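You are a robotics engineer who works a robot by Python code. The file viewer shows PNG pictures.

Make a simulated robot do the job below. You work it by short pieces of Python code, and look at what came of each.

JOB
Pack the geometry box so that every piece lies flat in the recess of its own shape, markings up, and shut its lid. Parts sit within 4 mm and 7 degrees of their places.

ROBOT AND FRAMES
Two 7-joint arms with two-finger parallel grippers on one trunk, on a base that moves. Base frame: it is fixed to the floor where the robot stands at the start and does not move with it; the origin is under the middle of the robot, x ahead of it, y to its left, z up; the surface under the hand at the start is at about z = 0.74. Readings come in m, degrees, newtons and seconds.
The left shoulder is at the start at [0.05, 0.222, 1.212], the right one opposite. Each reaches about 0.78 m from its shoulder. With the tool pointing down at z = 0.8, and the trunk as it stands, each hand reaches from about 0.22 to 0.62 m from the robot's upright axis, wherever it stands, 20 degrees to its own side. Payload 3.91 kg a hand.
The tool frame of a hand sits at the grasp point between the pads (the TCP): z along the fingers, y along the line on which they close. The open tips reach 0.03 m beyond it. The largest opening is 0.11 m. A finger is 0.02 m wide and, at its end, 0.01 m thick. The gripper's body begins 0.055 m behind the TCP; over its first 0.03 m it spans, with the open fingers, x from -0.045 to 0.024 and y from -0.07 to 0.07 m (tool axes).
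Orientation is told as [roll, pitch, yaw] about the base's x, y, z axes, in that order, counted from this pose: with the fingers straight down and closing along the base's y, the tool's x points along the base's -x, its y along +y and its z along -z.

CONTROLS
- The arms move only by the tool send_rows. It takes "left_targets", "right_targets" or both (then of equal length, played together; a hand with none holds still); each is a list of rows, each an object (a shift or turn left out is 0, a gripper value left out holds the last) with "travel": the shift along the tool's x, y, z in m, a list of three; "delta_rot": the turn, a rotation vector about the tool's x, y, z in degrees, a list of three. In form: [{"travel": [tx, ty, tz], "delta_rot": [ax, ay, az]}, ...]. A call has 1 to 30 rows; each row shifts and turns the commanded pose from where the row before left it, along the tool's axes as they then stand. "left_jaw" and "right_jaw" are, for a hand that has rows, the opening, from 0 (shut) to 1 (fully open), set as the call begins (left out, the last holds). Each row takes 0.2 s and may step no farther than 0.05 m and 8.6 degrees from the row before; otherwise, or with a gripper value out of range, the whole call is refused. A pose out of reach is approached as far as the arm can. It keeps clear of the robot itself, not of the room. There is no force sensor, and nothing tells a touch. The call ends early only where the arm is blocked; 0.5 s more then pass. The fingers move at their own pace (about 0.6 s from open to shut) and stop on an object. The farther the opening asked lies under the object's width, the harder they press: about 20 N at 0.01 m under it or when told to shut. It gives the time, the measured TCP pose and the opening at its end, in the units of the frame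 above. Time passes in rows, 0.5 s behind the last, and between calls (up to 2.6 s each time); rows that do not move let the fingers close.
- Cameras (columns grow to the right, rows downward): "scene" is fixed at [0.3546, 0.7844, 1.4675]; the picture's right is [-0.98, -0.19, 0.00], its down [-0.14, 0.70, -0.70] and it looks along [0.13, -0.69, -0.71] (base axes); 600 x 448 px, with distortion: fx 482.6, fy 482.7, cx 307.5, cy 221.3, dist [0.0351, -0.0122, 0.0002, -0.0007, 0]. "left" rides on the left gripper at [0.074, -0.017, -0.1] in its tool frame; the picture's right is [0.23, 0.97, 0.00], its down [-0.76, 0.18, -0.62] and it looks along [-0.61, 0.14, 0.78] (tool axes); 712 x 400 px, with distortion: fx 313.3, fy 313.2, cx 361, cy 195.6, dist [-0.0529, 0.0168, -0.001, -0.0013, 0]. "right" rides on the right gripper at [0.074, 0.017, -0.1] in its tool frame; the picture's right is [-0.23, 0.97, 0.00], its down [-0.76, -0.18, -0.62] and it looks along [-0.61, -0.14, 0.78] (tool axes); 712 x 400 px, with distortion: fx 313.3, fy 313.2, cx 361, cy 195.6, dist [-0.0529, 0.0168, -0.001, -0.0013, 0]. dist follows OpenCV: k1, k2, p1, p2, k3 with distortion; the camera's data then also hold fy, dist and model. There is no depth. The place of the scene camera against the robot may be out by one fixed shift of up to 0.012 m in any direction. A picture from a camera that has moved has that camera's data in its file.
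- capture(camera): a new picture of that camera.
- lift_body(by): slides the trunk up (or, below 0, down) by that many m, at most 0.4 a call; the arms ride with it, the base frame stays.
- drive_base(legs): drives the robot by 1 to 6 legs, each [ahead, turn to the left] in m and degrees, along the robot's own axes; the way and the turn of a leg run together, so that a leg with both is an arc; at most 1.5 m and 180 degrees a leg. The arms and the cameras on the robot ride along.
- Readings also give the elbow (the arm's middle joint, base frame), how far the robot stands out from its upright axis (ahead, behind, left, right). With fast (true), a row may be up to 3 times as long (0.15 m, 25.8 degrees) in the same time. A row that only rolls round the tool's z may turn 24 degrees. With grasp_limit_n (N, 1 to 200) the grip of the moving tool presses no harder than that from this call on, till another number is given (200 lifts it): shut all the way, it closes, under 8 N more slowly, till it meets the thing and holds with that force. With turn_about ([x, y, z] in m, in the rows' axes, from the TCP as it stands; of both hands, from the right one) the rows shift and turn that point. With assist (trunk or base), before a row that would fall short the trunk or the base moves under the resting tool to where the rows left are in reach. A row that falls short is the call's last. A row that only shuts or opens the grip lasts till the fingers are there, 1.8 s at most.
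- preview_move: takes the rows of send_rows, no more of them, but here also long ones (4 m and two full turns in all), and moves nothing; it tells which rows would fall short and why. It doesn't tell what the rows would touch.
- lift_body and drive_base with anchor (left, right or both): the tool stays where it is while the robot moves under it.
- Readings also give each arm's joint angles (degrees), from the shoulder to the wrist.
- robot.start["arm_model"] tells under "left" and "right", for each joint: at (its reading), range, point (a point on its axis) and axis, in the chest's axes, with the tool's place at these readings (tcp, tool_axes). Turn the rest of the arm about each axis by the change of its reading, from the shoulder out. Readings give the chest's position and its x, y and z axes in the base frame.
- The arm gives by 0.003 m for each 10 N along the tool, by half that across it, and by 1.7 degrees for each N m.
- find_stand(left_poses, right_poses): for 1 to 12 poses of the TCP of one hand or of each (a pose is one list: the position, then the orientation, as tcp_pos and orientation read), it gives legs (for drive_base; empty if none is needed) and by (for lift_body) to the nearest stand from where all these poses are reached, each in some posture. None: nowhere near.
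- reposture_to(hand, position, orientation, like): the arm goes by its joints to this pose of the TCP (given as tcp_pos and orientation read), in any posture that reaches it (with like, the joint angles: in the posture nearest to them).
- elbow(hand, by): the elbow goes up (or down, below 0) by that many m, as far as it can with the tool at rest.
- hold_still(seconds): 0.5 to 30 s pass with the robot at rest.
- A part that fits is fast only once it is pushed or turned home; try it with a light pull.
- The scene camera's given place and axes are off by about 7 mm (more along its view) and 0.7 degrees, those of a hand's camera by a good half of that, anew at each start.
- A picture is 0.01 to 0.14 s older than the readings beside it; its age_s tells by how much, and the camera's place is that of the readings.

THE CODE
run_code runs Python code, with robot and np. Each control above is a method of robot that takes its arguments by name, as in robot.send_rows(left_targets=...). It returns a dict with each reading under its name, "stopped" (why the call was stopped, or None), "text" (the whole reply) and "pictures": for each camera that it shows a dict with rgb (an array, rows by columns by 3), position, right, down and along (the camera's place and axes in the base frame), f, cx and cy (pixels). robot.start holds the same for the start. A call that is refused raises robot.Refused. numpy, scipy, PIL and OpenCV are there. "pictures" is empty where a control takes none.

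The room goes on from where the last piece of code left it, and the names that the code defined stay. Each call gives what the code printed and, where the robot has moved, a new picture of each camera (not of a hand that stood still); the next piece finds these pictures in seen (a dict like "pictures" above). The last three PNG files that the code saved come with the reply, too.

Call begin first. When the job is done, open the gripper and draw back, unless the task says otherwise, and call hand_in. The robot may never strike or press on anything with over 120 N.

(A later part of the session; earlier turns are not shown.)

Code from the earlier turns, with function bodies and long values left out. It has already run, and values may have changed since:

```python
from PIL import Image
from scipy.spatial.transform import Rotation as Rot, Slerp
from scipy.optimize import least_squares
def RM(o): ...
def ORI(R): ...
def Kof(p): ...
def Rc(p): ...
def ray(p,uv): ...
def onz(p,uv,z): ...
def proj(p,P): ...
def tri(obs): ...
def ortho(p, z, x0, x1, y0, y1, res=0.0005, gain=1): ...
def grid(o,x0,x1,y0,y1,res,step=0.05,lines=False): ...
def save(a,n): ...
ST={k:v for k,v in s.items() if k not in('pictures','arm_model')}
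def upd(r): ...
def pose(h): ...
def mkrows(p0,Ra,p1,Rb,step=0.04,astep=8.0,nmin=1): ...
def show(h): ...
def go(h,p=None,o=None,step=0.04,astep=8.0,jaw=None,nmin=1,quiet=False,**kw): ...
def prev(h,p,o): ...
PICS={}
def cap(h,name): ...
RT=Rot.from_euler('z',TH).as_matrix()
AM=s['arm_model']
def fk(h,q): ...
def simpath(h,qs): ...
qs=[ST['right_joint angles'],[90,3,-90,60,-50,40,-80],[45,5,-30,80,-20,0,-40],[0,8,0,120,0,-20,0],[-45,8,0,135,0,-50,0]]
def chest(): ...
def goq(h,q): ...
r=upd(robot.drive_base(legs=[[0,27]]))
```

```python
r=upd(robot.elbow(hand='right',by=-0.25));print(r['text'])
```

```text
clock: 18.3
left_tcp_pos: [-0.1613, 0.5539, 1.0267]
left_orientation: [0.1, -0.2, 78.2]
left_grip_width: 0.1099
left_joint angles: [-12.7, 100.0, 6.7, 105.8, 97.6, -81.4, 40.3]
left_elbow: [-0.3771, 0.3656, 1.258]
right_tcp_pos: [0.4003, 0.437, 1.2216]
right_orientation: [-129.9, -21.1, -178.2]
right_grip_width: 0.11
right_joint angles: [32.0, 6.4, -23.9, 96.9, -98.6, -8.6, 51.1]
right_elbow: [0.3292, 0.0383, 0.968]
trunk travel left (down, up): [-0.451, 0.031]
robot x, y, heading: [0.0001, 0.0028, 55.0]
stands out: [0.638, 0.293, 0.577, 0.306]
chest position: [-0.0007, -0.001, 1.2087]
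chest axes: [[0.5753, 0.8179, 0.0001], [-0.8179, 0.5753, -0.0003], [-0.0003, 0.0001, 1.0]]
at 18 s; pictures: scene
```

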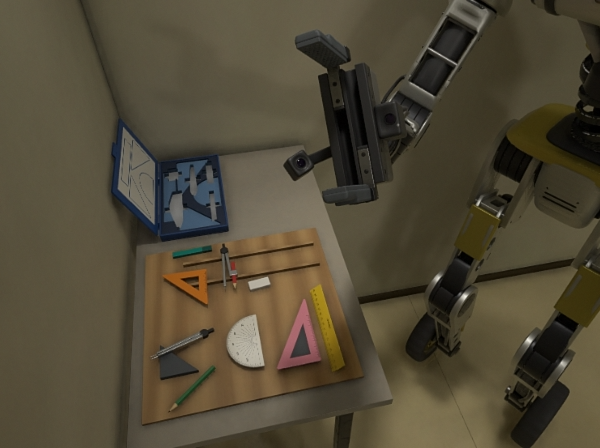

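```python
def followq(h,qb,nseg=4,tol=0.05):
    qa=np.array(ST[h+'_joint angles']);qb=np.array(qb,float)
    for k in range(1,nseg+1):
        q=qa+(qb-qa)*k/nseg
        P,R,pts=fk(h,q);c,C=chest()
        r=go(h,C@P+c,C@R,step=0.03)
        e=np.array(ST[h+'_elbow'])
        print('   elbow uv',e@RT,'dev',e-(C@pts[3]+c))
        if r.get('stopped') or np.linalg.norm(e-(C@pts[3]+c))>tol: return False
    return True
followq('right',[-10,8,0,125,-20,-45,0],5)
```

```text
right [0.4479 0.3926 1.1846] [-131.6, -34.1, 176.3] w 0.11 j [22.0, 2.2, -15.0, 102.4, -87.0, -11.1, 41.1] elb [0.29, 0.0154, 0.9438] t 19.4
   elbow uv [ 0.2724 -0.1006  0.9438] dev [-0.0213  0.0085 -0.001 ]
right [0.4859 0.3466 1.1371] [-126.8, -47.4, 167.2] w 0.11 j [14.5, 5.8, -13.1, 108.8, -65.7, -21.9, 28.6] elb [0.2854, -0.0279, 0.9289] t 20.4
   elbow uv [ 0.2511 -0.1385  0.9289] dev [-0.006  -0.0005  0.0006]
right [0.5084 0.3023 1.0792] [-111.8, -57.0, 149.7] w 0.11 j [6.8, 9.0, -11.1, 113.9, -53.0, -32.1, 23.0] elb [0.2766, -0.0689, 0.9216] t 21.4
   elbow uv [ 0.2268 -0.1727  0.9216] dev [ 0.0066 -0.0055  0.0037]
right [0.5177 0.2536 1.0175] [-86.2, -61.8, 125.4] w 0.11 j [-1.2, 15.2, -9.1, 119.4, -38.5, -41.4, 19.9] elb [0.2782, -0.1186, 0.9224] t 22.5
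   elbow uv [ 0.2086 -0.219   0.9224] dev [ 0.0301 -0.0182  0.0089]
right [0.5054 0.2097 0.968 ] [-57.9, -59.0, 100.8] w 0.11 j [-9.4, 20.5, -7.2, 125.6, -24.5, -50.6, 15.9] elb [0.2789, -0.1652, 0.9297] t 23.6
   elbow uv [ 0.1908 -0.262   0.9297] dev [ 0.053  -0.0276  0.0149]
at 24 s; pictures: scene, right
```

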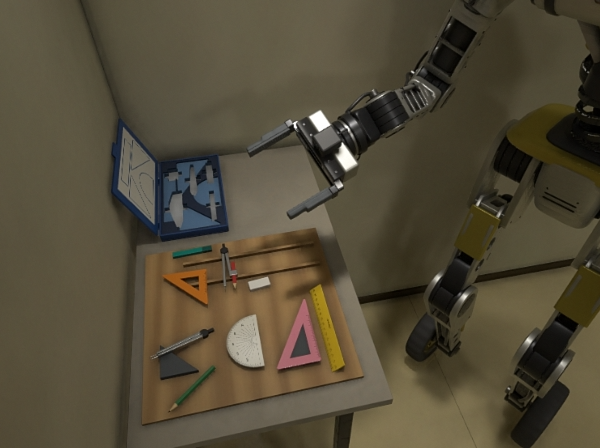

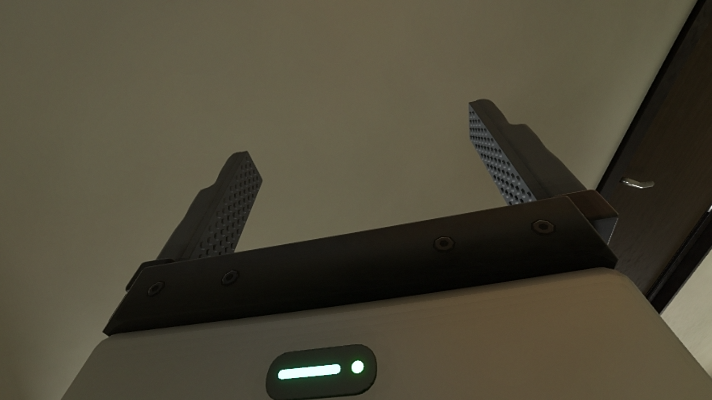

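```python
p=cap('left','tmp')
print('chair foot',onz(p,[(488,123)],0)@RT,'seat',onz(p,[(542,202),(612,64),(690,207)],0.45)@RT,'seat if 0.8',onz(p,[(542,202)],0.8)@RT)
print('door corner',onz(p,[(190,135)],0)@RT)
c,C=chest()
go('left',C@[0.36,0.30,0]+[0,0,1.03],[0,0,55+10])
print(ST['stands out'])
```

```text
chair foot [[-0.2201  1.1896  0.    ]] seat [[-0.2282  1.2238  0.45  ]
 [-0.3858  0.8749  0.45  ]
 [-0.6514  1.4179  0.45  ]] seat if 0.8 [[-0.0884  0.8514  0.8   ]]
door corner [[0.9021 0.7916 0.    ]]
left [-0.0404  0.467   1.0292] [-0.2, 0.1, 64.9] w 0.1099 j [-33.6, 121.7, 24.0, 121.8, 106.6, -65.4, 53.7] elb [-0.2954, 0.3981, 1.3347] t 24.9
[0.502, 0.293, 0.546, 0.385]
at 25 s; pictures: scene, left
```

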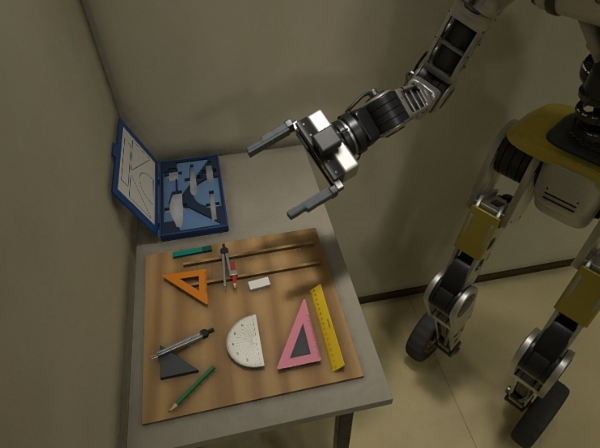

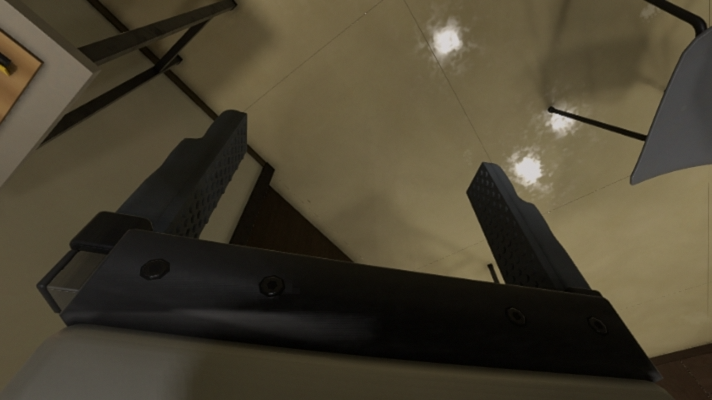

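```python
def base_uv():
    b=ST['robot x, y, heading'];return np.r_[(np.array([b[0],b[1],0])@RT)[:2],b[2]-23.3]
r=upd(robot.drive_base(legs=[[0,28.3],[0.21,0],[0,-60],[-0.11,0]]));print(base_uv(),ST['stands out']);show('left');show('right')
```

```text
[-0.0044  0.1808 -0.3   ] [0.502, 0.293, 0.546, 0.385]
left [0.1363 0.5844 1.0317] [-0.3, -0.1, 33.0] w 0.1099 j [-33.5, 121.5, 24.0, 121.9, 106.6, -65.3, 53.8] elb [-0.1187, 0.6599, 1.3342] t 31.6
right [0.4654 0.0794 0.9674] [-58.2, -59.0, 69.2] w 0.11 j [-9.2, 20.4, -7.2, 125.4, -24.6, -50.5, 15.9] elb [0.0761, -0.1228, 0.9297] t 31.6
at 32 s; pictures: scene, right, left
```

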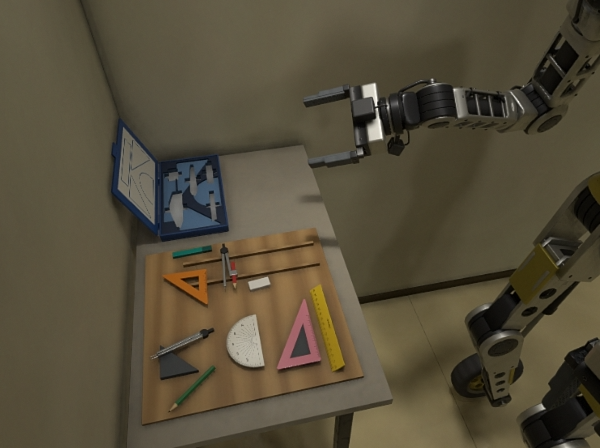

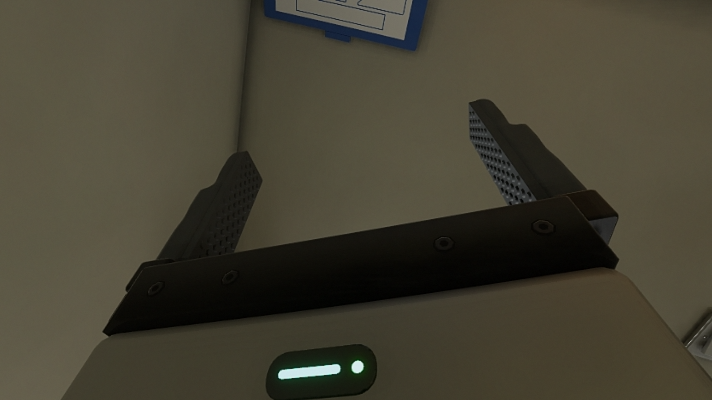

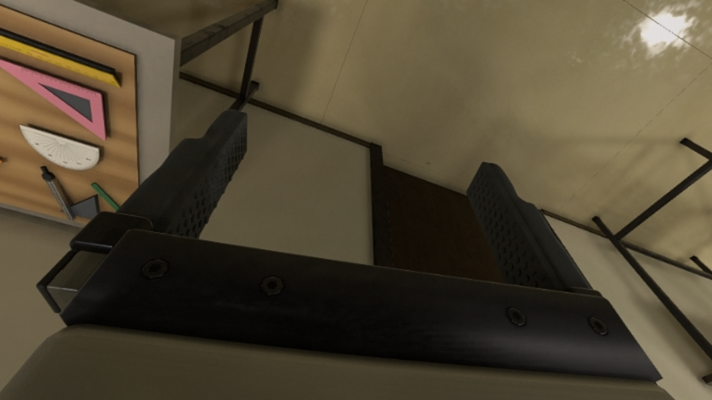

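```python
ok=followq('right',[-35,18,0,122,-10,-65,0],3,tol=0.09)
if ok: ok=followq('right',[-25,12,0,55,0,-25,0],4,tol=0.09)
print(ok,ST['stands out'])
```

```text
right [0.4258 0.0396 0.8878] [-42.5, -46.8, 54.2] w 0.11 j [-18.0, 22.5, -5.8, 124.5, -19.7, -56.0, 13.7] elb [0.0391, -0.1484, 0.9387] t 33.4
   elbow uv [-0.0228 -0.1518  0.9387] dev [ 0.0051 -0.0115  0.0031]
right [0.3659 0.006  0.8165] [-33.1, -32.7, 47.1] w 0.11 j [-26.1, 24.8, -6.4, 123.1, -15.4, -61.7, 12.4] elb [0.0118, -0.1723, 0.9578] t 34.6
   elbow uv [-0.0573 -0.1629  0.9578] dev [ 0.0166 -0.0224  0.0101]
right [ 0.2989 -0.0368  0.7662] [-26.0, -18.5, 43.2] w 0.11 j [-34.9, 27.2, -5.2, 122.5, -9.0, -66.5, 10.0] elb [-0.0136, -0.1961, 0.9825] t 35.9
   elbow uv [-0.0901 -0.1747  0.9825] dev [ 0.0292 -0.0358  0.0162]
right [ 0.2904 -0.0612  0.6841] [-22.5, -14.7, 40.2] w 0.11 j [-31.7, 25.7, -6.4, 105.2, -6.8, -56.4, 10.7] elb [-0.0061, -0.1834, 0.9699] t 36.9
   elbow uv [-0.0781 -0.166   0.9699] dev [ 0.0121 -0.0064  0.002 ]
right [ 0.2583 -0.0913  0.611 ] [-18.8, -11.3, 36.7] w 0.11 j [-29.9, 23.7, -7.4, 88.8, -5.1, -45.7, 11.6] elb [-0.0085, -0.1749, 0.9621] t 37.9
   elbow uv [-0.077  -0.1573  0.9621] dev [ 0.0102 -0.0172  0.0057]
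right [ 0.2113 -0.115   0.5462] [-14.9, -7.6, 32.6] w 0.11 j [-27.2, 21.0, -8.8, 71.9, -2.7, -35.7, 12.1] elb [-0.0059, -0.1599, 0.9525] t 39.6
   elbow uv [-0.0687 -0.1445  0.9525] dev [ 0.0124 -0.0223  0.0063]
right [ 0.1463 -0.1245  0.4962] [-10.6, -4.8, 29.0] w 0.11 j [-25.1, 17.1, -10.2, 55.7, -1.3, -24.9, 12.7] elb [-0.0049, -0.1392, 0.9421] t 40.6
   elbow uv [-0.0596 -0.1259  0.9421] dev [ 0.0119 -0.0226  0.0048]
True [0.407, 0.293, 0.546, 0.424]
at 41 s; pictures: scene, right
```

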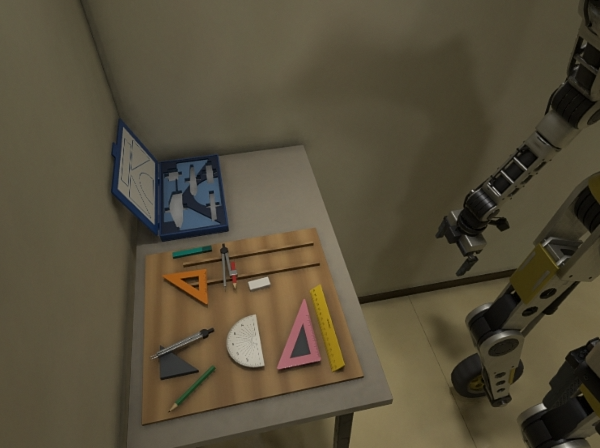

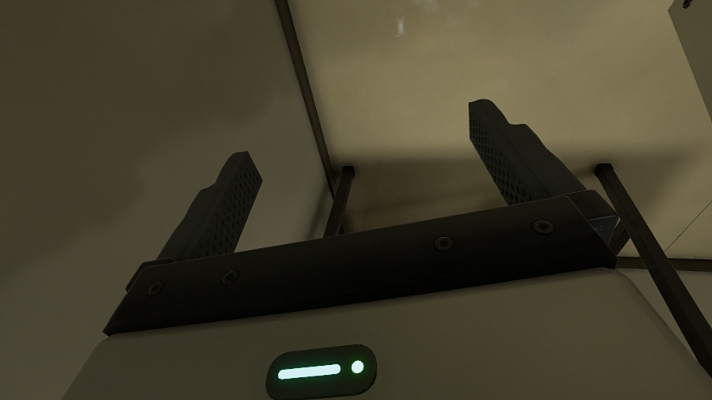

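```python
p=seen['right']
print('legs',onz(p,[(347,170),(603,168)],0)@RT,'wall foot',onz(p,[(290,5),(333,165)],0)@RT)
c,C=chest()
r=go('right',C@[-0.05,-0.32,0]+[c[0],c[1],0.49],[0,0,23],jaw=0,step=0.03);print(ST['stands out'])
```

```text
legs [[ 0.4937 -0.3529  0.    ]
 [ 0.4921  0.2253  0.    ]] wall foot [[ 0.1158 -0.3867  0.    ]
 [ 0.4769 -0.3862  0.    ]]
right [ 0.0021 -0.1489  0.4899] [-0.1, 0.3, 23.3] w 0.0001 j [-33.7, 20.7, -21.8, 49.6, 19.6, -11.8, 9.9] elb [-0.0357, -0.1633, 0.9629] t 42.4
[0.407, 0.293, 0.546, 0.385]
at 42 s; pictures: scene, right
```

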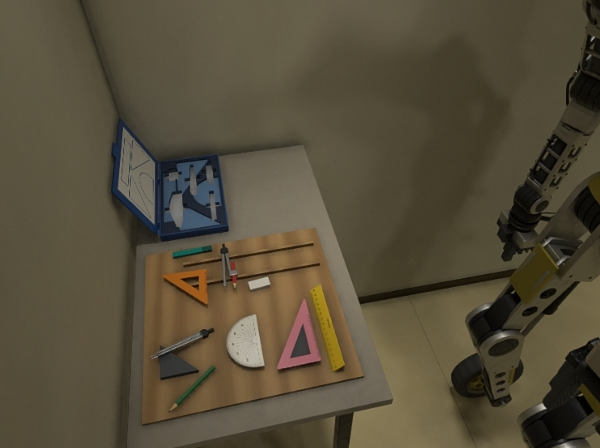

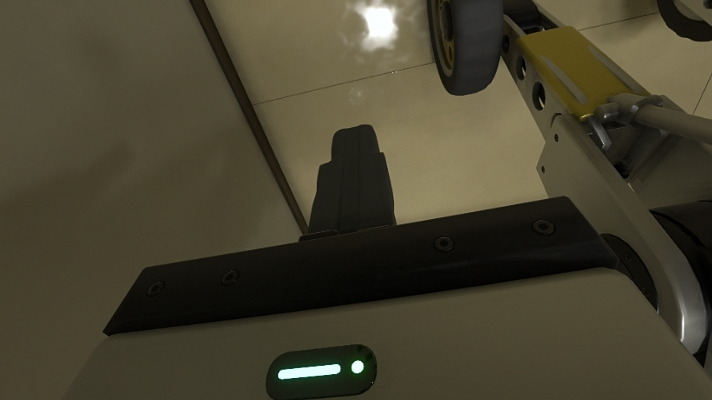

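```python
r=upd(robot.drive_base(legs=[[0,-53],[0.21,0]]));print(base_uv(),ST['stands out']);show('left');print(np.array(ST['left_tcp_pos'])@RT)
```

```text
[  0.1244   0.0121 -52.6   ] [0.41, 0.293, 0.546, 0.386]
left [0.5712 0.1497 1.0307] [-0.4, 0.2, -19.2] w 0.1099 j [-33.6, 121.6, 24.0, 121.8, 106.6, -65.2, 53.8] elb [0.4754, 0.3974, 1.3336] t 46.2
[ 0.5838 -0.0884  1.0307]
at 46 s; pictures: scene, right, left
```

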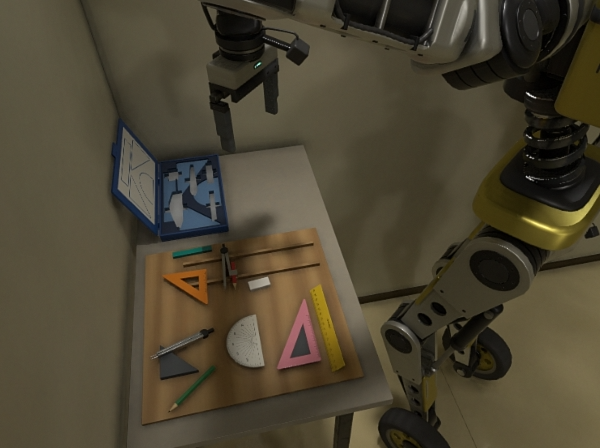

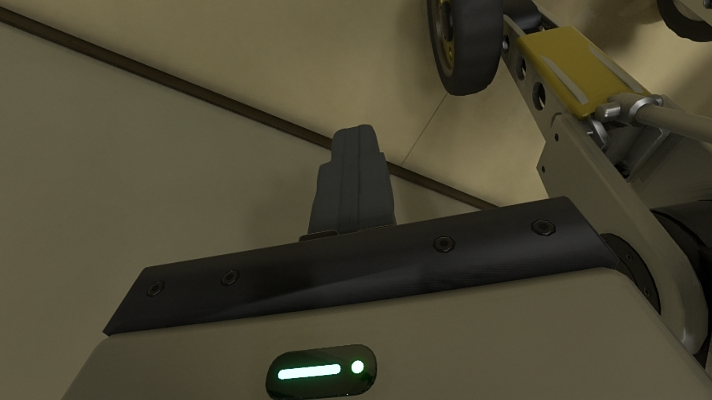

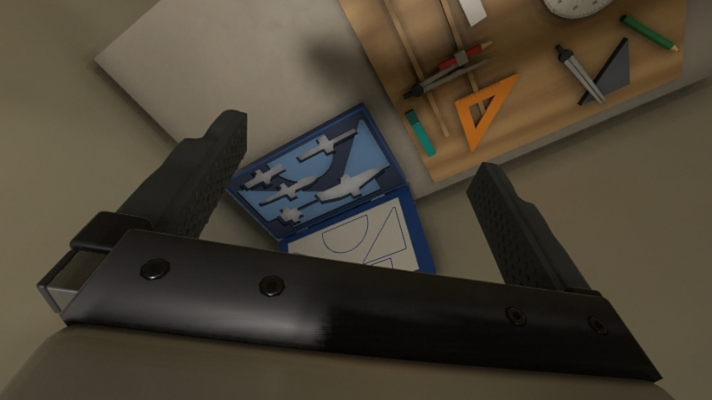

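```python
r=upd(robot.drive_base(legs=[[0.08,0]]));print(base_uv())
r=upd(robot.lift_body(by=-0.05));print(ST['chest position']);show('left')
def W(p): return RT@np.array(p,float)          # table frame -> base frame
def RW(o): return RT@RM(o)
def tpose(h='left'):
    p,R=pose(h);return RT.T@p,ORI(RT.T@R)
print(tpose())
for p,o in [([0.66,-0.2,0.92],[0,0,-45]),([0.745,-0.31,0.78],[0,0,-90]),([0.745,-0.31,0.78],[0,0,0]),([0.73,0.2,0.78],[0,0,0]),([0.505,0.15,0.78],[0,0,-90]),([0.6,0.15,0.78],[0,0,0]),([0.6,0.15,0.78],[0,0,90])]:
    print(p,o,prev('left',W(p),RW(o)))
```

```text
[  0.1741  -0.0505 -52.7   ]
[0.1801, 0.0228, 1.1588]
left [0.6415 0.1107 0.9811] [-0.3, 0.0, -19.0] w 0.1099 j [-33.7, 121.6, 24.1, 121.9, 106.5, -65.3, 53.8] elb [0.5429, 0.3627, 1.2831] t 48.3
(array([ 0.633 , -0.1521,  0.9811]), array([ -0.3,   0. , -42.3]))
[0.66, -0.2, 0.92] [0, 0, -45] every row is in reach
[0.745, -0.31, 0.78] [0, 0, -90] left hand would fall short: row 5, 6, 7 (row 5: joint 1, 2 at its end (1 is at the shoulder); short by 0.023 m and 4.0 degrees; another posture of the arm reaches the last pose; with assist the robot looks for a place from which the rows are in reach)
[0.745, -0.31, 0.78] [0, 0, 0] left hand would fall short: row 5, 6, 7 (row 5: joint 1, 2 at its end (1 is at the shoulder); short by 0.023 m and 3.0 degrees; another posture of the arm reaches the last pose; with assist the robot looks for a place from which the rows are in reach)
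[0.73, 0.2, 0.78] [0, 0, 0] every row is in reach
[0.505, 0.15, 0.78] [0, 0, -90] left hand would fall short: row 5, 6, 7, 8, 9, 10 (row 5: joint 4 at its end (1 is at the shoulder); short by 0.021 m and 2.0 degrees; another posture of the arm reaches the last pose; with assist the robot looks for a place from which the rows are in reach)
[0.6, 0.15, 0.78] [0, 0, 0] every row is in reach
[0.6, 0.15, 0.78] [0, 0, 90] every row is in reach
at 48 s; pictures: scene, right, left
```

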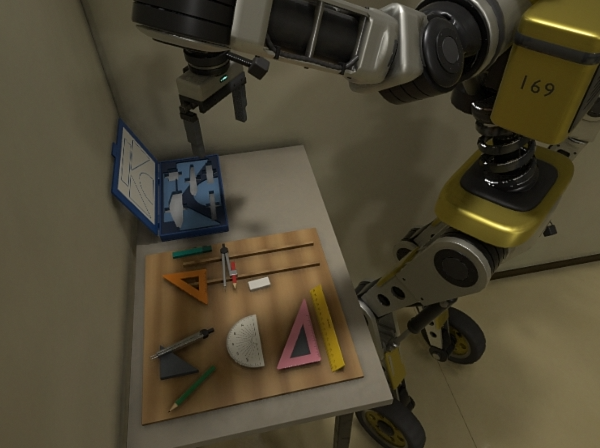

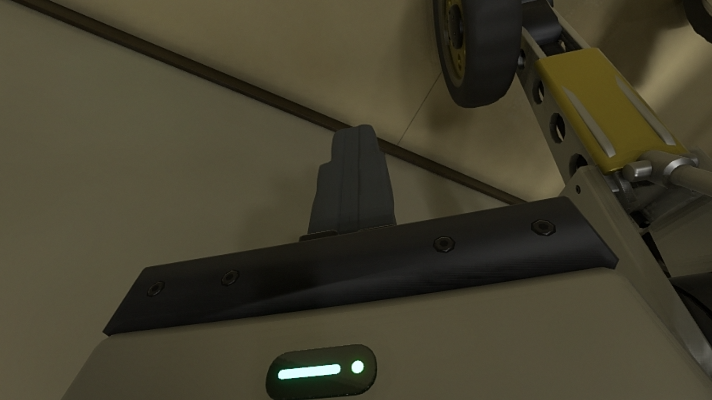

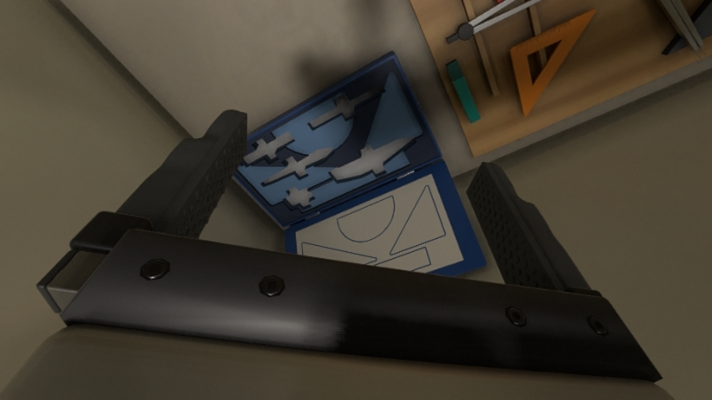

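```python
r=upd(robot.elbow(hand='left',by=-0.2));show('left')
for p,o in [([0.66,-0.2,0.92],[0,0,-45]),([0.745,-0.31,0.78],[0,0,-90]),([0.745,-0.31,0.78],[0,0,0]),([0.73,0.2,0.78],[0,0,0]),([0.505,0.15,0.78],[0,0,-90]),([0.505,0.15,0.78],[0,0,90]),([0.6,0.15,0.78],[0,0,0]),([0.6,0.15,0.78],[0,0,90])]:
    print(p,o,prev('left',W(p),RW(o)))
```

```text
left [0.6417 0.111  0.9806] [-0.2, 0.0, -19.0] w 0.1099 j [-62.7, 108.1, 61.3, 121.9, 95.8, -83.4, 57.5] elb [0.5548, 0.3862, 1.2007] t 49.6
[0.66, -0.2, 0.92] [0, 0, -45] every row is in reach
[0.745, -0.31, 0.78] [0, 0, -90] left hand would fall short: row 5, 6, 7 (row 5: joint 1, 2 at its end (1 is at the shoulder); short by 0.023 m and 4.0 degrees; another posture of the arm reaches the last pose; with assist the robot looks for a place from which the rows are in reach)
[0.745, -0.31, 0.78] [0, 0, 0] left hand would fall short: row 5, 6, 7 (row 5: joint 1, 2 at its end (1 is at the shoulder); short by 0.023 m and 3.0 degrees; another posture of the arm reaches the last pose; with assist the robot looks for a place from which the rows are in reach)
[0.73, 0.2, 0.78] [0, 0, 0] every row is in reach
[0.505, 0.15, 0.78] [0, 0, -90] left hand would fall short: row 5, 6, 7, 8, 9, 10 (row 5: joint 4 at its end (1 is at the shoulder); short by 0.021 m and 2.0 degrees; another posture of the arm reaches the last pose; with assist the robot looks for a place from which the rows are in reach)
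[0.505, 0.15, 0.78] [0, 0, 90] left hand would fall short: row 8, 9, 10 (row 8: joint 4 at its end (1 is at the shoulder); short by 0.007 m and 2.0 degrees; another posture of the arm reaches the last pose; with assist the robot looks for a place from which the rows are in reach)
[0.6, 0.15, 0.78] [0, 0, 0] every row is in reach
[0.6, 0.15, 0.78] [0, 0, 90] every row is in reach
at 50 s; pictures: scene
```

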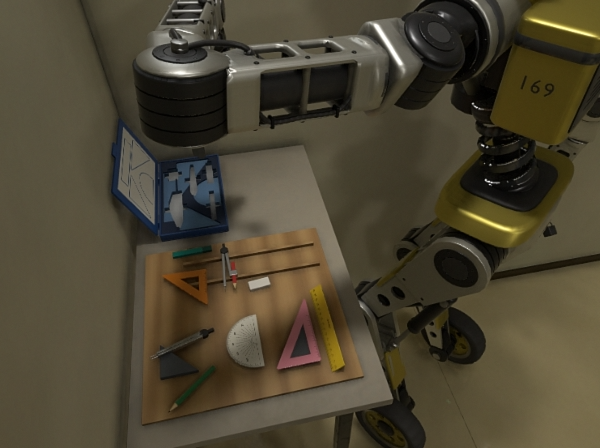

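```python
def T(p=None,o=None,**kw):
    r=go('left',None if p is None else W(p),None if o is None else (RW(o) if np.ndim(o)==1 else RT@o),quiet=True,**kw)
    pp,oo=tpose();print('T',pp,np.round(oo,1),'w',ST['left_grip_width'],'j',ST['left_joint angles'],'elb',np.round(np.array(ST['left_elbow'])@RT,2));return r
T([0.60,-0.08,1.0],[0,0,-45])
q=np.array(ST['left_joint angles']);q2=q.copy();q2[0]+=180;q2[1]=180-q[1];q2[2]-=180
print(q2);simpath('left',[q,q2])
```

```text
T [ 0.6002 -0.0786  0.9993] [  0.1  -0.1 -44.9] w 0.1099 j [-48.3, 91.4, 54.7, 136.8, 95.1, -93.7, 55.5] elb [0.63 0.2  1.17]
[ 131.7   88.6 -125.3  136.8   95.1  -93.7   55.5]
0.0 tcp [0.2054 0.486  1.0469] elb [-0.0019  0.6859  1.2165] wr [0.2049 0.4855 1.2369] cam [0.1295 0.493  1.1468]
0.2 tcp [0.2039 0.4892 1.0468] elb [-0.0064  0.6862  1.216 ] wr [0.2034 0.489  1.2368] cam [0.1279 0.4952 1.1466]
0.4 tcp [0.2033 0.4887 1.0458] elb [-0.008   0.6864  1.213 ] wr [0.2028 0.4905 1.2358] cam [0.1274 0.4954 1.1455]
0.6 tcp [0.2039 0.4862 1.0451] elb [-0.0061  0.6863  1.211 ] wr [0.2034 0.4892 1.2351] cam [0.128  0.494  1.1448]
0.8 tcp [0.2049 0.4844 1.0455] elb [-0.0031  0.686   1.2121] wr [0.2044 0.4867 1.2354] cam [0.1291 0.4926 1.1452]
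1.0 tcp [0.2053 0.486  1.0469] elb [-0.002   0.6859  1.2165] wr [0.2048 0.4855 1.2369] cam [0.1295 0.493  1.1467]
[ 0.1316 -0.1586  7.4467]
at 51 s; pictures: scene, left
```

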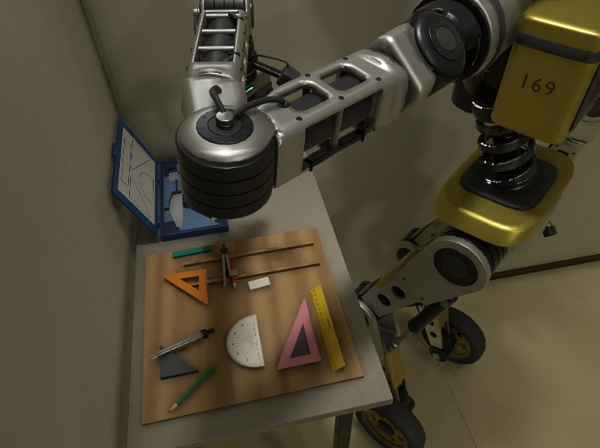

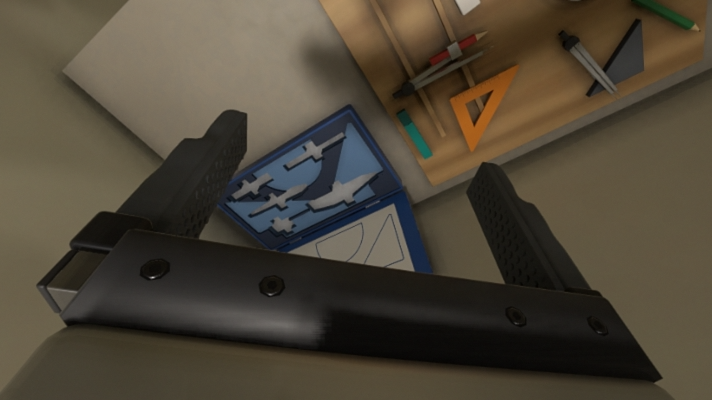

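```python
r=upd(robot.elbow(hand='left',by=-0.1));show('left')
for p,o in [([0.745,-0.31,0.78],[0,0,-90]),([0.745,-0.31,0.78],[0,0,0]),([0.73,0.2,0.78],[0,0,0]),([0.505,0.15,0.78],[0,0,-90]),([0.505,0.15,0.78],[0,0,90]),([0.6,0.15,0.78],[0,0,0]),([0.6,0.15,0.78],[0,0,90])]:
    print(p,o,prev('left',W(p),RW(o)))
```

```text
left [0.5825 0.1653 0.9989] [0.2, 0.1, -21.6] w 0.1099 j [-48.4, 91.6, 54.6, 136.7, 95.2, -93.7, 55.5] elb [0.4986, 0.4392, 1.1731] t 51.1
[0.745, -0.31, 0.78] [0, 0, -90] left hand would fall short: row 7, 8, 9 (row 7: joint 1, 2 at its end (1 is at the shoulder); short by 0.026 m and 3.0 degrees; another posture of the arm reaches the last pose; with assist the robot looks for a place from which the rows are in reach)
[0.745, -0.31, 0.78] [0, 0, 0] left hand would fall short: row 7, 8, 9 (row 7: joint 1, 2 at its end (1 is at the shoulder); short by 0.026 m and 3.0 degrees; another posture of the arm reaches the last pose; with assist the robot looks for a place from which the rows are in reach)
[0.73, 0.2, 0.78] [0, 0, 0] every row is in reach
[0.505, 0.15, 0.78] [0, 0, -90] left hand would fall short: row 2, 3, 4, 5, 6, 7, 8, 9 (row 2: joint 4 at its end (1 is at the shoulder); short by 0.013 m and 2.0 degrees; another posture of the arm reaches the last pose; with assist the robot looks for a place from which the rows are in reach)
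[0.505, 0.15, 0.78] [0, 0, 90] left hand would fall short: row 4, 5, 6, 7, 9 (row 4: joint 4 at its end (1 is at the shoulder); short by 0.018 m and 7.0 degrees; another posture of the arm reaches the last pose; with assist the robot looks for a place from which the rows are in reach)
[0.6, 0.15, 0.78] [0, 0, 0] every row is in reach
[0.6, 0.15, 0.78] [0, 0, 90] every row is in reach
at 51 s; pictures: scene
```

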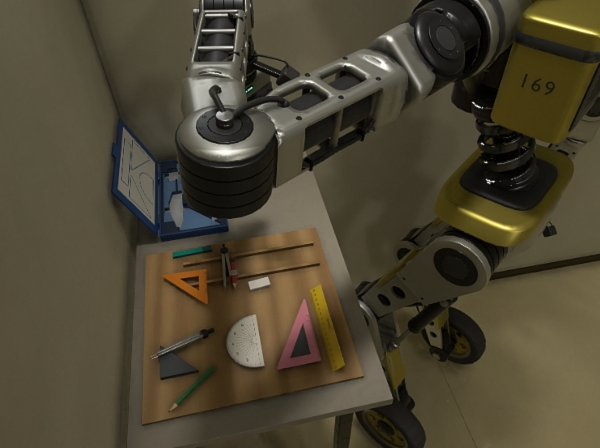

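```python
def ik(h,p,R,q0,w=0.002):
    c,C=chest();pc=C.T@(p-c);Rr=C.T@R;rg=np.array(AM[h]['range'])
    q0=np.clip(np.array(q0,float),rg[:,0]+1,rg[:,1]-1)
    def f(q):
        P,Rq,_=fk(h,q);return np.r_[(P-pc)*100,Rot.from_matrix(Rr.T@Rq).as_rotvec()*30,w*(q-q0)]
    r=least_squares(f,q0,bounds=(rg[:,0],rg[:,1]));return r.x,np.linalg.norm(r.fun[:6])
q,e=ik('left',W([0.62,-0.12,0.99]),RW([0,0,-45]),[90,80,-85,125,95,-90,55]);print(q,e)
simpath('left',[ST['left_joint angles'],q])
try:
    r=upd(robot.reposture_to(hand='left',position=[float(x) for x in W([0.62,-0.12,0.99])],orientation=[0,0,-21.7],like=[float(x) for x in q]));show('left')
except robot.Refused as e: print(e)
```

```text
[ 90.0056  79.9269 -85.737  128.3581  92.6524 -93.3387  55.8129] 5.4246817208765795e-05
0.0 tcp [0.2052 0.4859 1.0464] elb [-0.0011  0.6858  1.2171] wr [0.2056 0.4852 1.2364] cam [0.1298 0.4929 1.1466]
0.2 tcp [0.2085 0.4934 1.0423] elb [-0.0087  0.6865  1.2079] wr [0.2087 0.4981 1.2323] cam [0.1328 0.499  1.1423]
0.4 tcp [0.2154 0.4906 1.0368] elb [-0.0054  0.6859  1.1956] wr [0.2155 0.5027 1.2264] cam [0.1396 0.4986 1.1366]
0.6 tcp [0.2258 0.4816 1.0331] elb [0.0086 0.6841 1.1882] wr [0.2263 0.4977 1.2224] cam [0.1502 0.4929 1.1327]
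0.8 tcp [0.238  0.4739 1.0334] elb [0.028  0.6814 1.1926] wr [0.2388 0.4865 1.223 ] cam [0.1627 0.4861 1.1331]
1.0 tcp [0.2498 0.4763 1.0387] elb [0.0444 0.6783 1.211 ] wr [0.2498 0.4762 1.2287] cam [0.1743 0.4837 1.1387]
[-0.0001  0.      7.3051]
left [0.6159 0.1343 0.9898] [-0.1, -0.2, -21.7] w 0.1099 j [-67.6, 100.5, 72.8, 128.3, 96.0, -91.1, 55.6] elb [0.5306, 0.4137, 1.1733] t 56.3
at 56 s; pictures: scene, left
```

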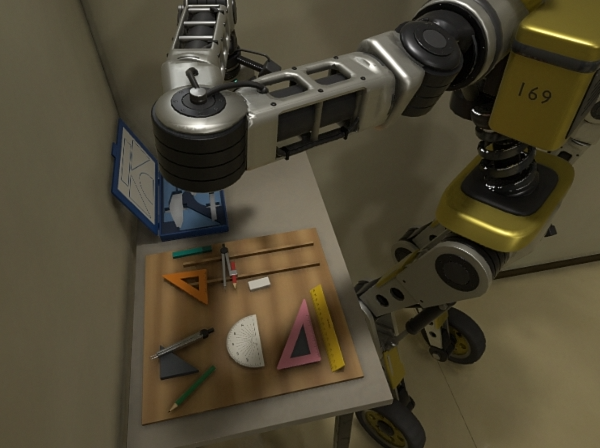

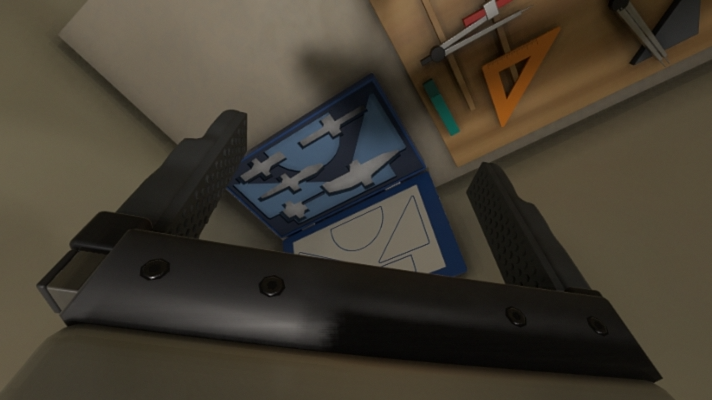

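```python
def wristpath(qs):
    out=[]
    c,C=chest()
    for q in qs:
        _,_,pts=fk('left',list(q)+[0,0,0]);w=RT.T@(C@pts[5]+c)-[0,0,0.19];out.append(w)
        print(q,'tcp',w,'elb',RT.T@(C@pts[3]+c))
    return out
wp=wristpath([[-48,91.4,54.7,136.8],[-45,85,50,134],[-40,76,44,130],[-30,68,30,125],[-10,62,5,120],[15,60,-25,115],[40,60,-50,110]])
```

```text
[-48, 91.4, 54.7, 136.8] tcp [ 0.5998 -0.0777  0.9881] elb [0.6321 0.2083 1.1566]
[-45, 85, 50, 134] tcp [ 0.6248 -0.0595  0.973 ] elb [0.6182 0.2275 1.1327]
[-40, 76, 44, 130] tcp [ 0.6537 -0.0332  0.9494] elb [0.5964 0.2463 1.0953]
[-30, 68, 30, 125] tcp [ 0.6738 -0.024   0.9027] elb [0.5808 0.2462 1.0522]
[-10, 62, 5, 120] tcp [ 0.6713 -0.0629  0.8532] elb [0.5874 0.2113 1.0098]
[15, 60, -25, 115] tcp [ 0.6531 -0.1301  0.8313] elb [0.6175 0.1559 1.0033]
[40, 60, -50, 110] tcp [ 0.6506 -0.1793  0.8477] elb [0.6492 0.1094 1.0335]
at 56 s; pictures: none, as the robot has not moved
```

```python
for w in wp[:4]:
    r=T(w,[0,0,-45],step=0.02)
    if r.get('stopped'):break
```

```text
T [ 0.6025 -0.0774  0.989 ] [ -0.1   0.4 -45. ] w 0.1099 j [-61.6, 91.0, 66.7, 136.4, 94.3, -93.4, 54.7] elb [0.63 0.21 1.16]
T [ 0.6239 -0.06    0.9711] [  0.2   0.  -45. ] w 0.1099 j [-62.3, 85.6, 64.6, 134.4, 89.9, -93.2, 47.7] elb [0.62 0.23 1.15]
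T [ 0.6528 -0.0327  0.9514] [ -0.2  -0.2 -45. ] w 0.1099 j [-53.7, 77.8, 54.7, 130.2, 84.8, -94.7, 37.3] elb [0.6  0.25 1.12]
T [ 0.6727 -0.0248  0.9026] [  0.3   0.3 -45. ] w 0.1099 j [-47.4, 75.8, 40.0, 124.5, 77.4, -89.0, 32.1] elb [0.59 0.25 1.1 ]
at 60 s; pictures: scene, left
```

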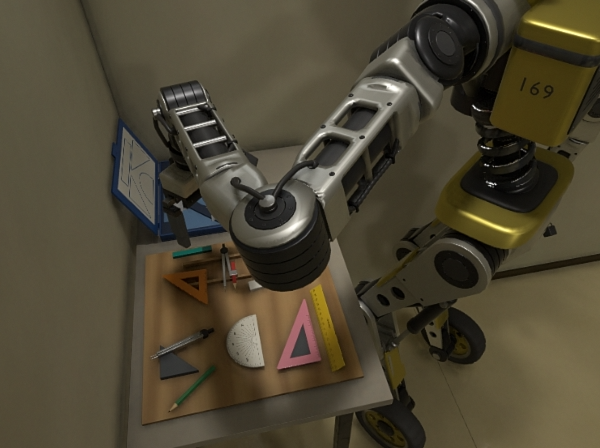

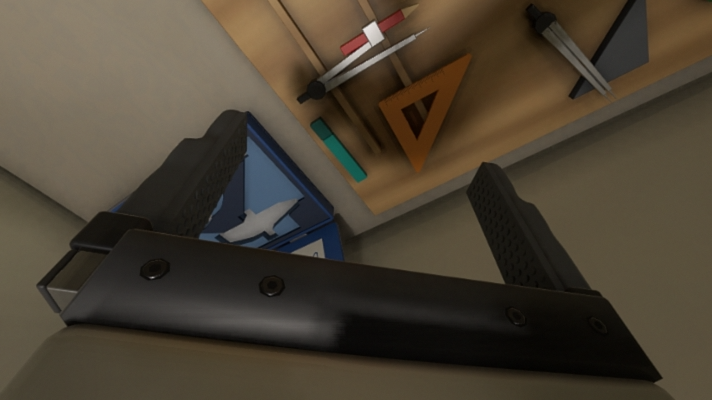

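```python
r=upd(robot.elbow(hand='left',by=-0.05));show('left')
T([0.66,-0.08,0.875],[0,0,-45],step=0.02)
T([0.66,-0.16,0.875],[0,0,-30],step=0.02)
for p,o in [([0.745,-0.31,0.78],[0,0,-90]),([0.745,-0.31,0.78],[0,0,0]),([0.73,0.2,0.78],[0,0,0]),([0.505,0.15,0.78],[0,0,-90]),([0.505,0.15,0.78],[0,0,90]),([0.6,0.15,0.78],[0,0,0]),([0.6,0.15,0.78],[0,0,90])]:
    print(p,o,prev('left',W(p),RW(o)))
```

```text
left [0.6277 0.2432 0.9025] [0.2, 0.3, -21.7] w 0.1099 j [-28.6, 66.5, 27.9, 124.5, 71.3, -99.4, 29.0] elb [0.4333, 0.45, 1.0546] t 61.1
T [ 0.6621 -0.0785  0.8728] [ -0.    0.1 -45. ] w 0.1099 j [-1.9, 71.7, -7.3, 121.3, 69.6, -91.9, 39.2] elb [0.61 0.2  1.06]
T [ 0.6585 -0.1612  0.8782] [ -0.1  -0.3 -30. ] w 0.1099 j [25.9, 56.0, -27.4, 113.0, 62.5, -103.6, 57.6] elb [0.63 0.12 1.01]
[0.745, -0.31, 0.78] [0, 0, -90] every row is in reach
[0.745, -0.31, 0.78] [0, 0, 0] every row is in reach
[0.73, 0.2, 0.78] [0, 0, 0] every row is in reach
[0.505, 0.15, 0.78] [0, 0, -90] every row is in reach
[0.505, 0.15, 0.78] [0, 0, 90] every row is in reach
[0.6, 0.15, 0.78] [0, 0, 0] every row is in reach
[0.6, 0.15, 0.78] [0, 0, 90] every row is in reach
at 64 s; pictures: scene, left
```

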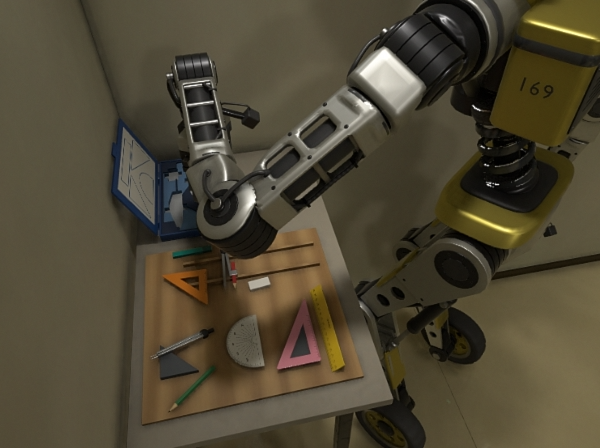

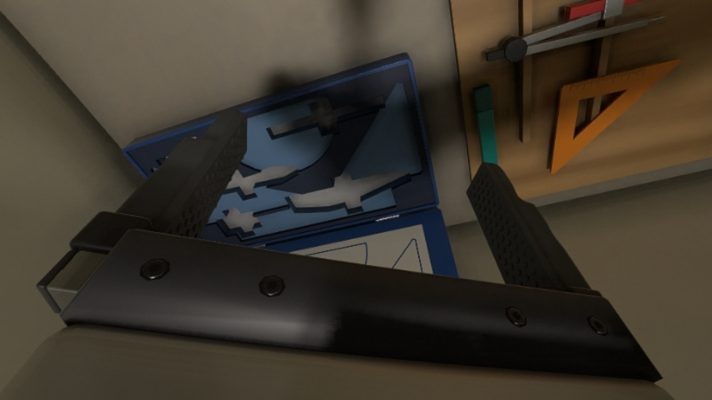

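```python
CMD=list(pose('left'));LOG=[]
def send(rows,jaw=None,**kw):
    global CMD
    for i in range(0,len(rows),30):
        a={'left_targets':rows[i:i+30]}
        if jaw is not None:a['left_jaw']=jaw
        r=upd(robot.send_rows(**a,**kw))
        p,R=CMD
        for w in rows[i:i+30]:
            p=p+R@np.array(w.get('travel',[0,0,0]));R=R@Rot.from_rotvec(np.radians(w.get('delta_rot',[0,0,0]))).as_matrix()
        CMD=[p,R]
        if r.get('stopped') or 'short' in r['text']:
            print(r['text']);CMD=list(pose('left'));r['bad']=True;break
    return r
ALPHA=0.0
def T(p=None,o=None,step=0.03,astep=7,jaw=None,nmin=1,pad=0,quiet=False,**kw):
    global CMD
    p0,Ra=CMD
    p1=p0 if p is None else W(p)
    Rb=Ra if o is None else (RW(o) if np.ndim(o)==1 else RT@o)
    rows=mkrows(p0,Ra,p1,Rb,step,astep,nmin)+[{'travel':[0,0,0]}]*pad
    r=send(rows,jaw,**kw)
    pm,Rm=pose('left');dp=RT.T@(pm-CMD[0]);dr=RT.T@Rot.from_matrix(Rm@CMD[1].T).as_rotvec()*57.296
    LOG.append((CMD[0].copy(),CMD[1].copy(),pm,Rm,list(ST['left_joint angles']),np.array(ST['chest position'])))
    pp,oo=tpose()
    if not quiet: print('T',pp,np.round(oo,1),'err',np.round(dp*1000,1),np.round(dr,2),'w',ST['left_grip_width'],'j',[int(x) for x in ST['left_joint angles']])
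    return r
def snap(name):
    p=cap('left',name);p['cmd']=(CMD[0].copy(),CMD[1].copy());p['w']=ST['left_grip_width'];p['q']=list(ST['left_joint angles']);return p
def big(p,n,sc=2,gamma=0.75,box=None):
    im=p['rgb'] if box is None else p['rgb'][box[1]:box[3],box[0]:box[2]]
    im=(255*(im/255.)**gamma).astype(np.uint8)
    Image.fromarray(im).resize((im.shape[1]*sc,im.shape[0]*sc),Image.BICUBIC).save(n)
views=[([0.64,-0.22,0.875],[0,15,0]),([0.66,-0.22,0.85],[0,20,0]),([0.66,-0.27,0.85],[0,20,0]),([0.66,-0.17,0.85],[0,20,0]),([0.60,-0.22,0.86],[0,0,0]),([0.68,-0.18,0.88],[0,10,-90]),([0.68,-0.24,0.87],[0,20,-90])]
for i,(p,o) in enumerate(views):
    r=T(p,o,pad=2)
    if r.get('bad'):break
    snap('b%d'%i)
big(PICS['b1'],'a.png');big(PICS['b4'],'b.png');big(PICS['b6'],'c.png')
```

```text
T [ 0.6384 -0.2211  0.875 ] [ 0.1 14.9  0.2] err [-1.6 -1.1 -0. ] [ 0.1  -0.1   0.17] w 0.1099 j [41, 48, -41, 96, 76, -102, 87]
T [ 0.661  -0.2193  0.8496] [ 0.1 20.1 -0.1] err [ 1.   0.7 -0.4] [ 0.09  0.1  -0.13] w 0.1099 j [41, 47, -41, 86, 78, -100, 79]
T [ 0.6608 -0.2698  0.8487] [-0.1 19.8 -0. ] err [ 0.8  0.2 -1.3] [-0.09 -0.2   0.03] w 0.1099 j [48, 38, -43, 76, 74, -101, 78]
T [ 0.6598 -0.1699  0.8485] [-0.2 19.8  0. ] err [-0.2  0.1 -1.5] [-0.19 -0.2   0.07] w 0.1099 j [33, 56, -36, 95, 82, -97, 78]
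T [ 0.6008 -0.2193  0.8597] [-0.1  0.   0. ] err [ 0.8  0.7 -0.3] [-0.1 -0.   0. ] w 0.1099 j [38, 47, -46, 112, 60, -101, 100]
T [ 0.6807 -0.1781  0.8784] [  0.1   9.9 -89.8] err [ 0.7  1.9 -1.6] [-0.1  -0.1   0.18] w 0.1099 j [50, 56, -54, 100, 69, -104, 0]
T [ 0.6797 -0.2385  0.8691] [  0.   19.9 -89.8] err [-0.3  1.5 -0.9] [-0.1 -0.   0.2] w 0.1099 j [64, 40, -71, 80, 70, -108, 0]
at 74 s; pictures: scene, left, a.png, b.png, c.png
```

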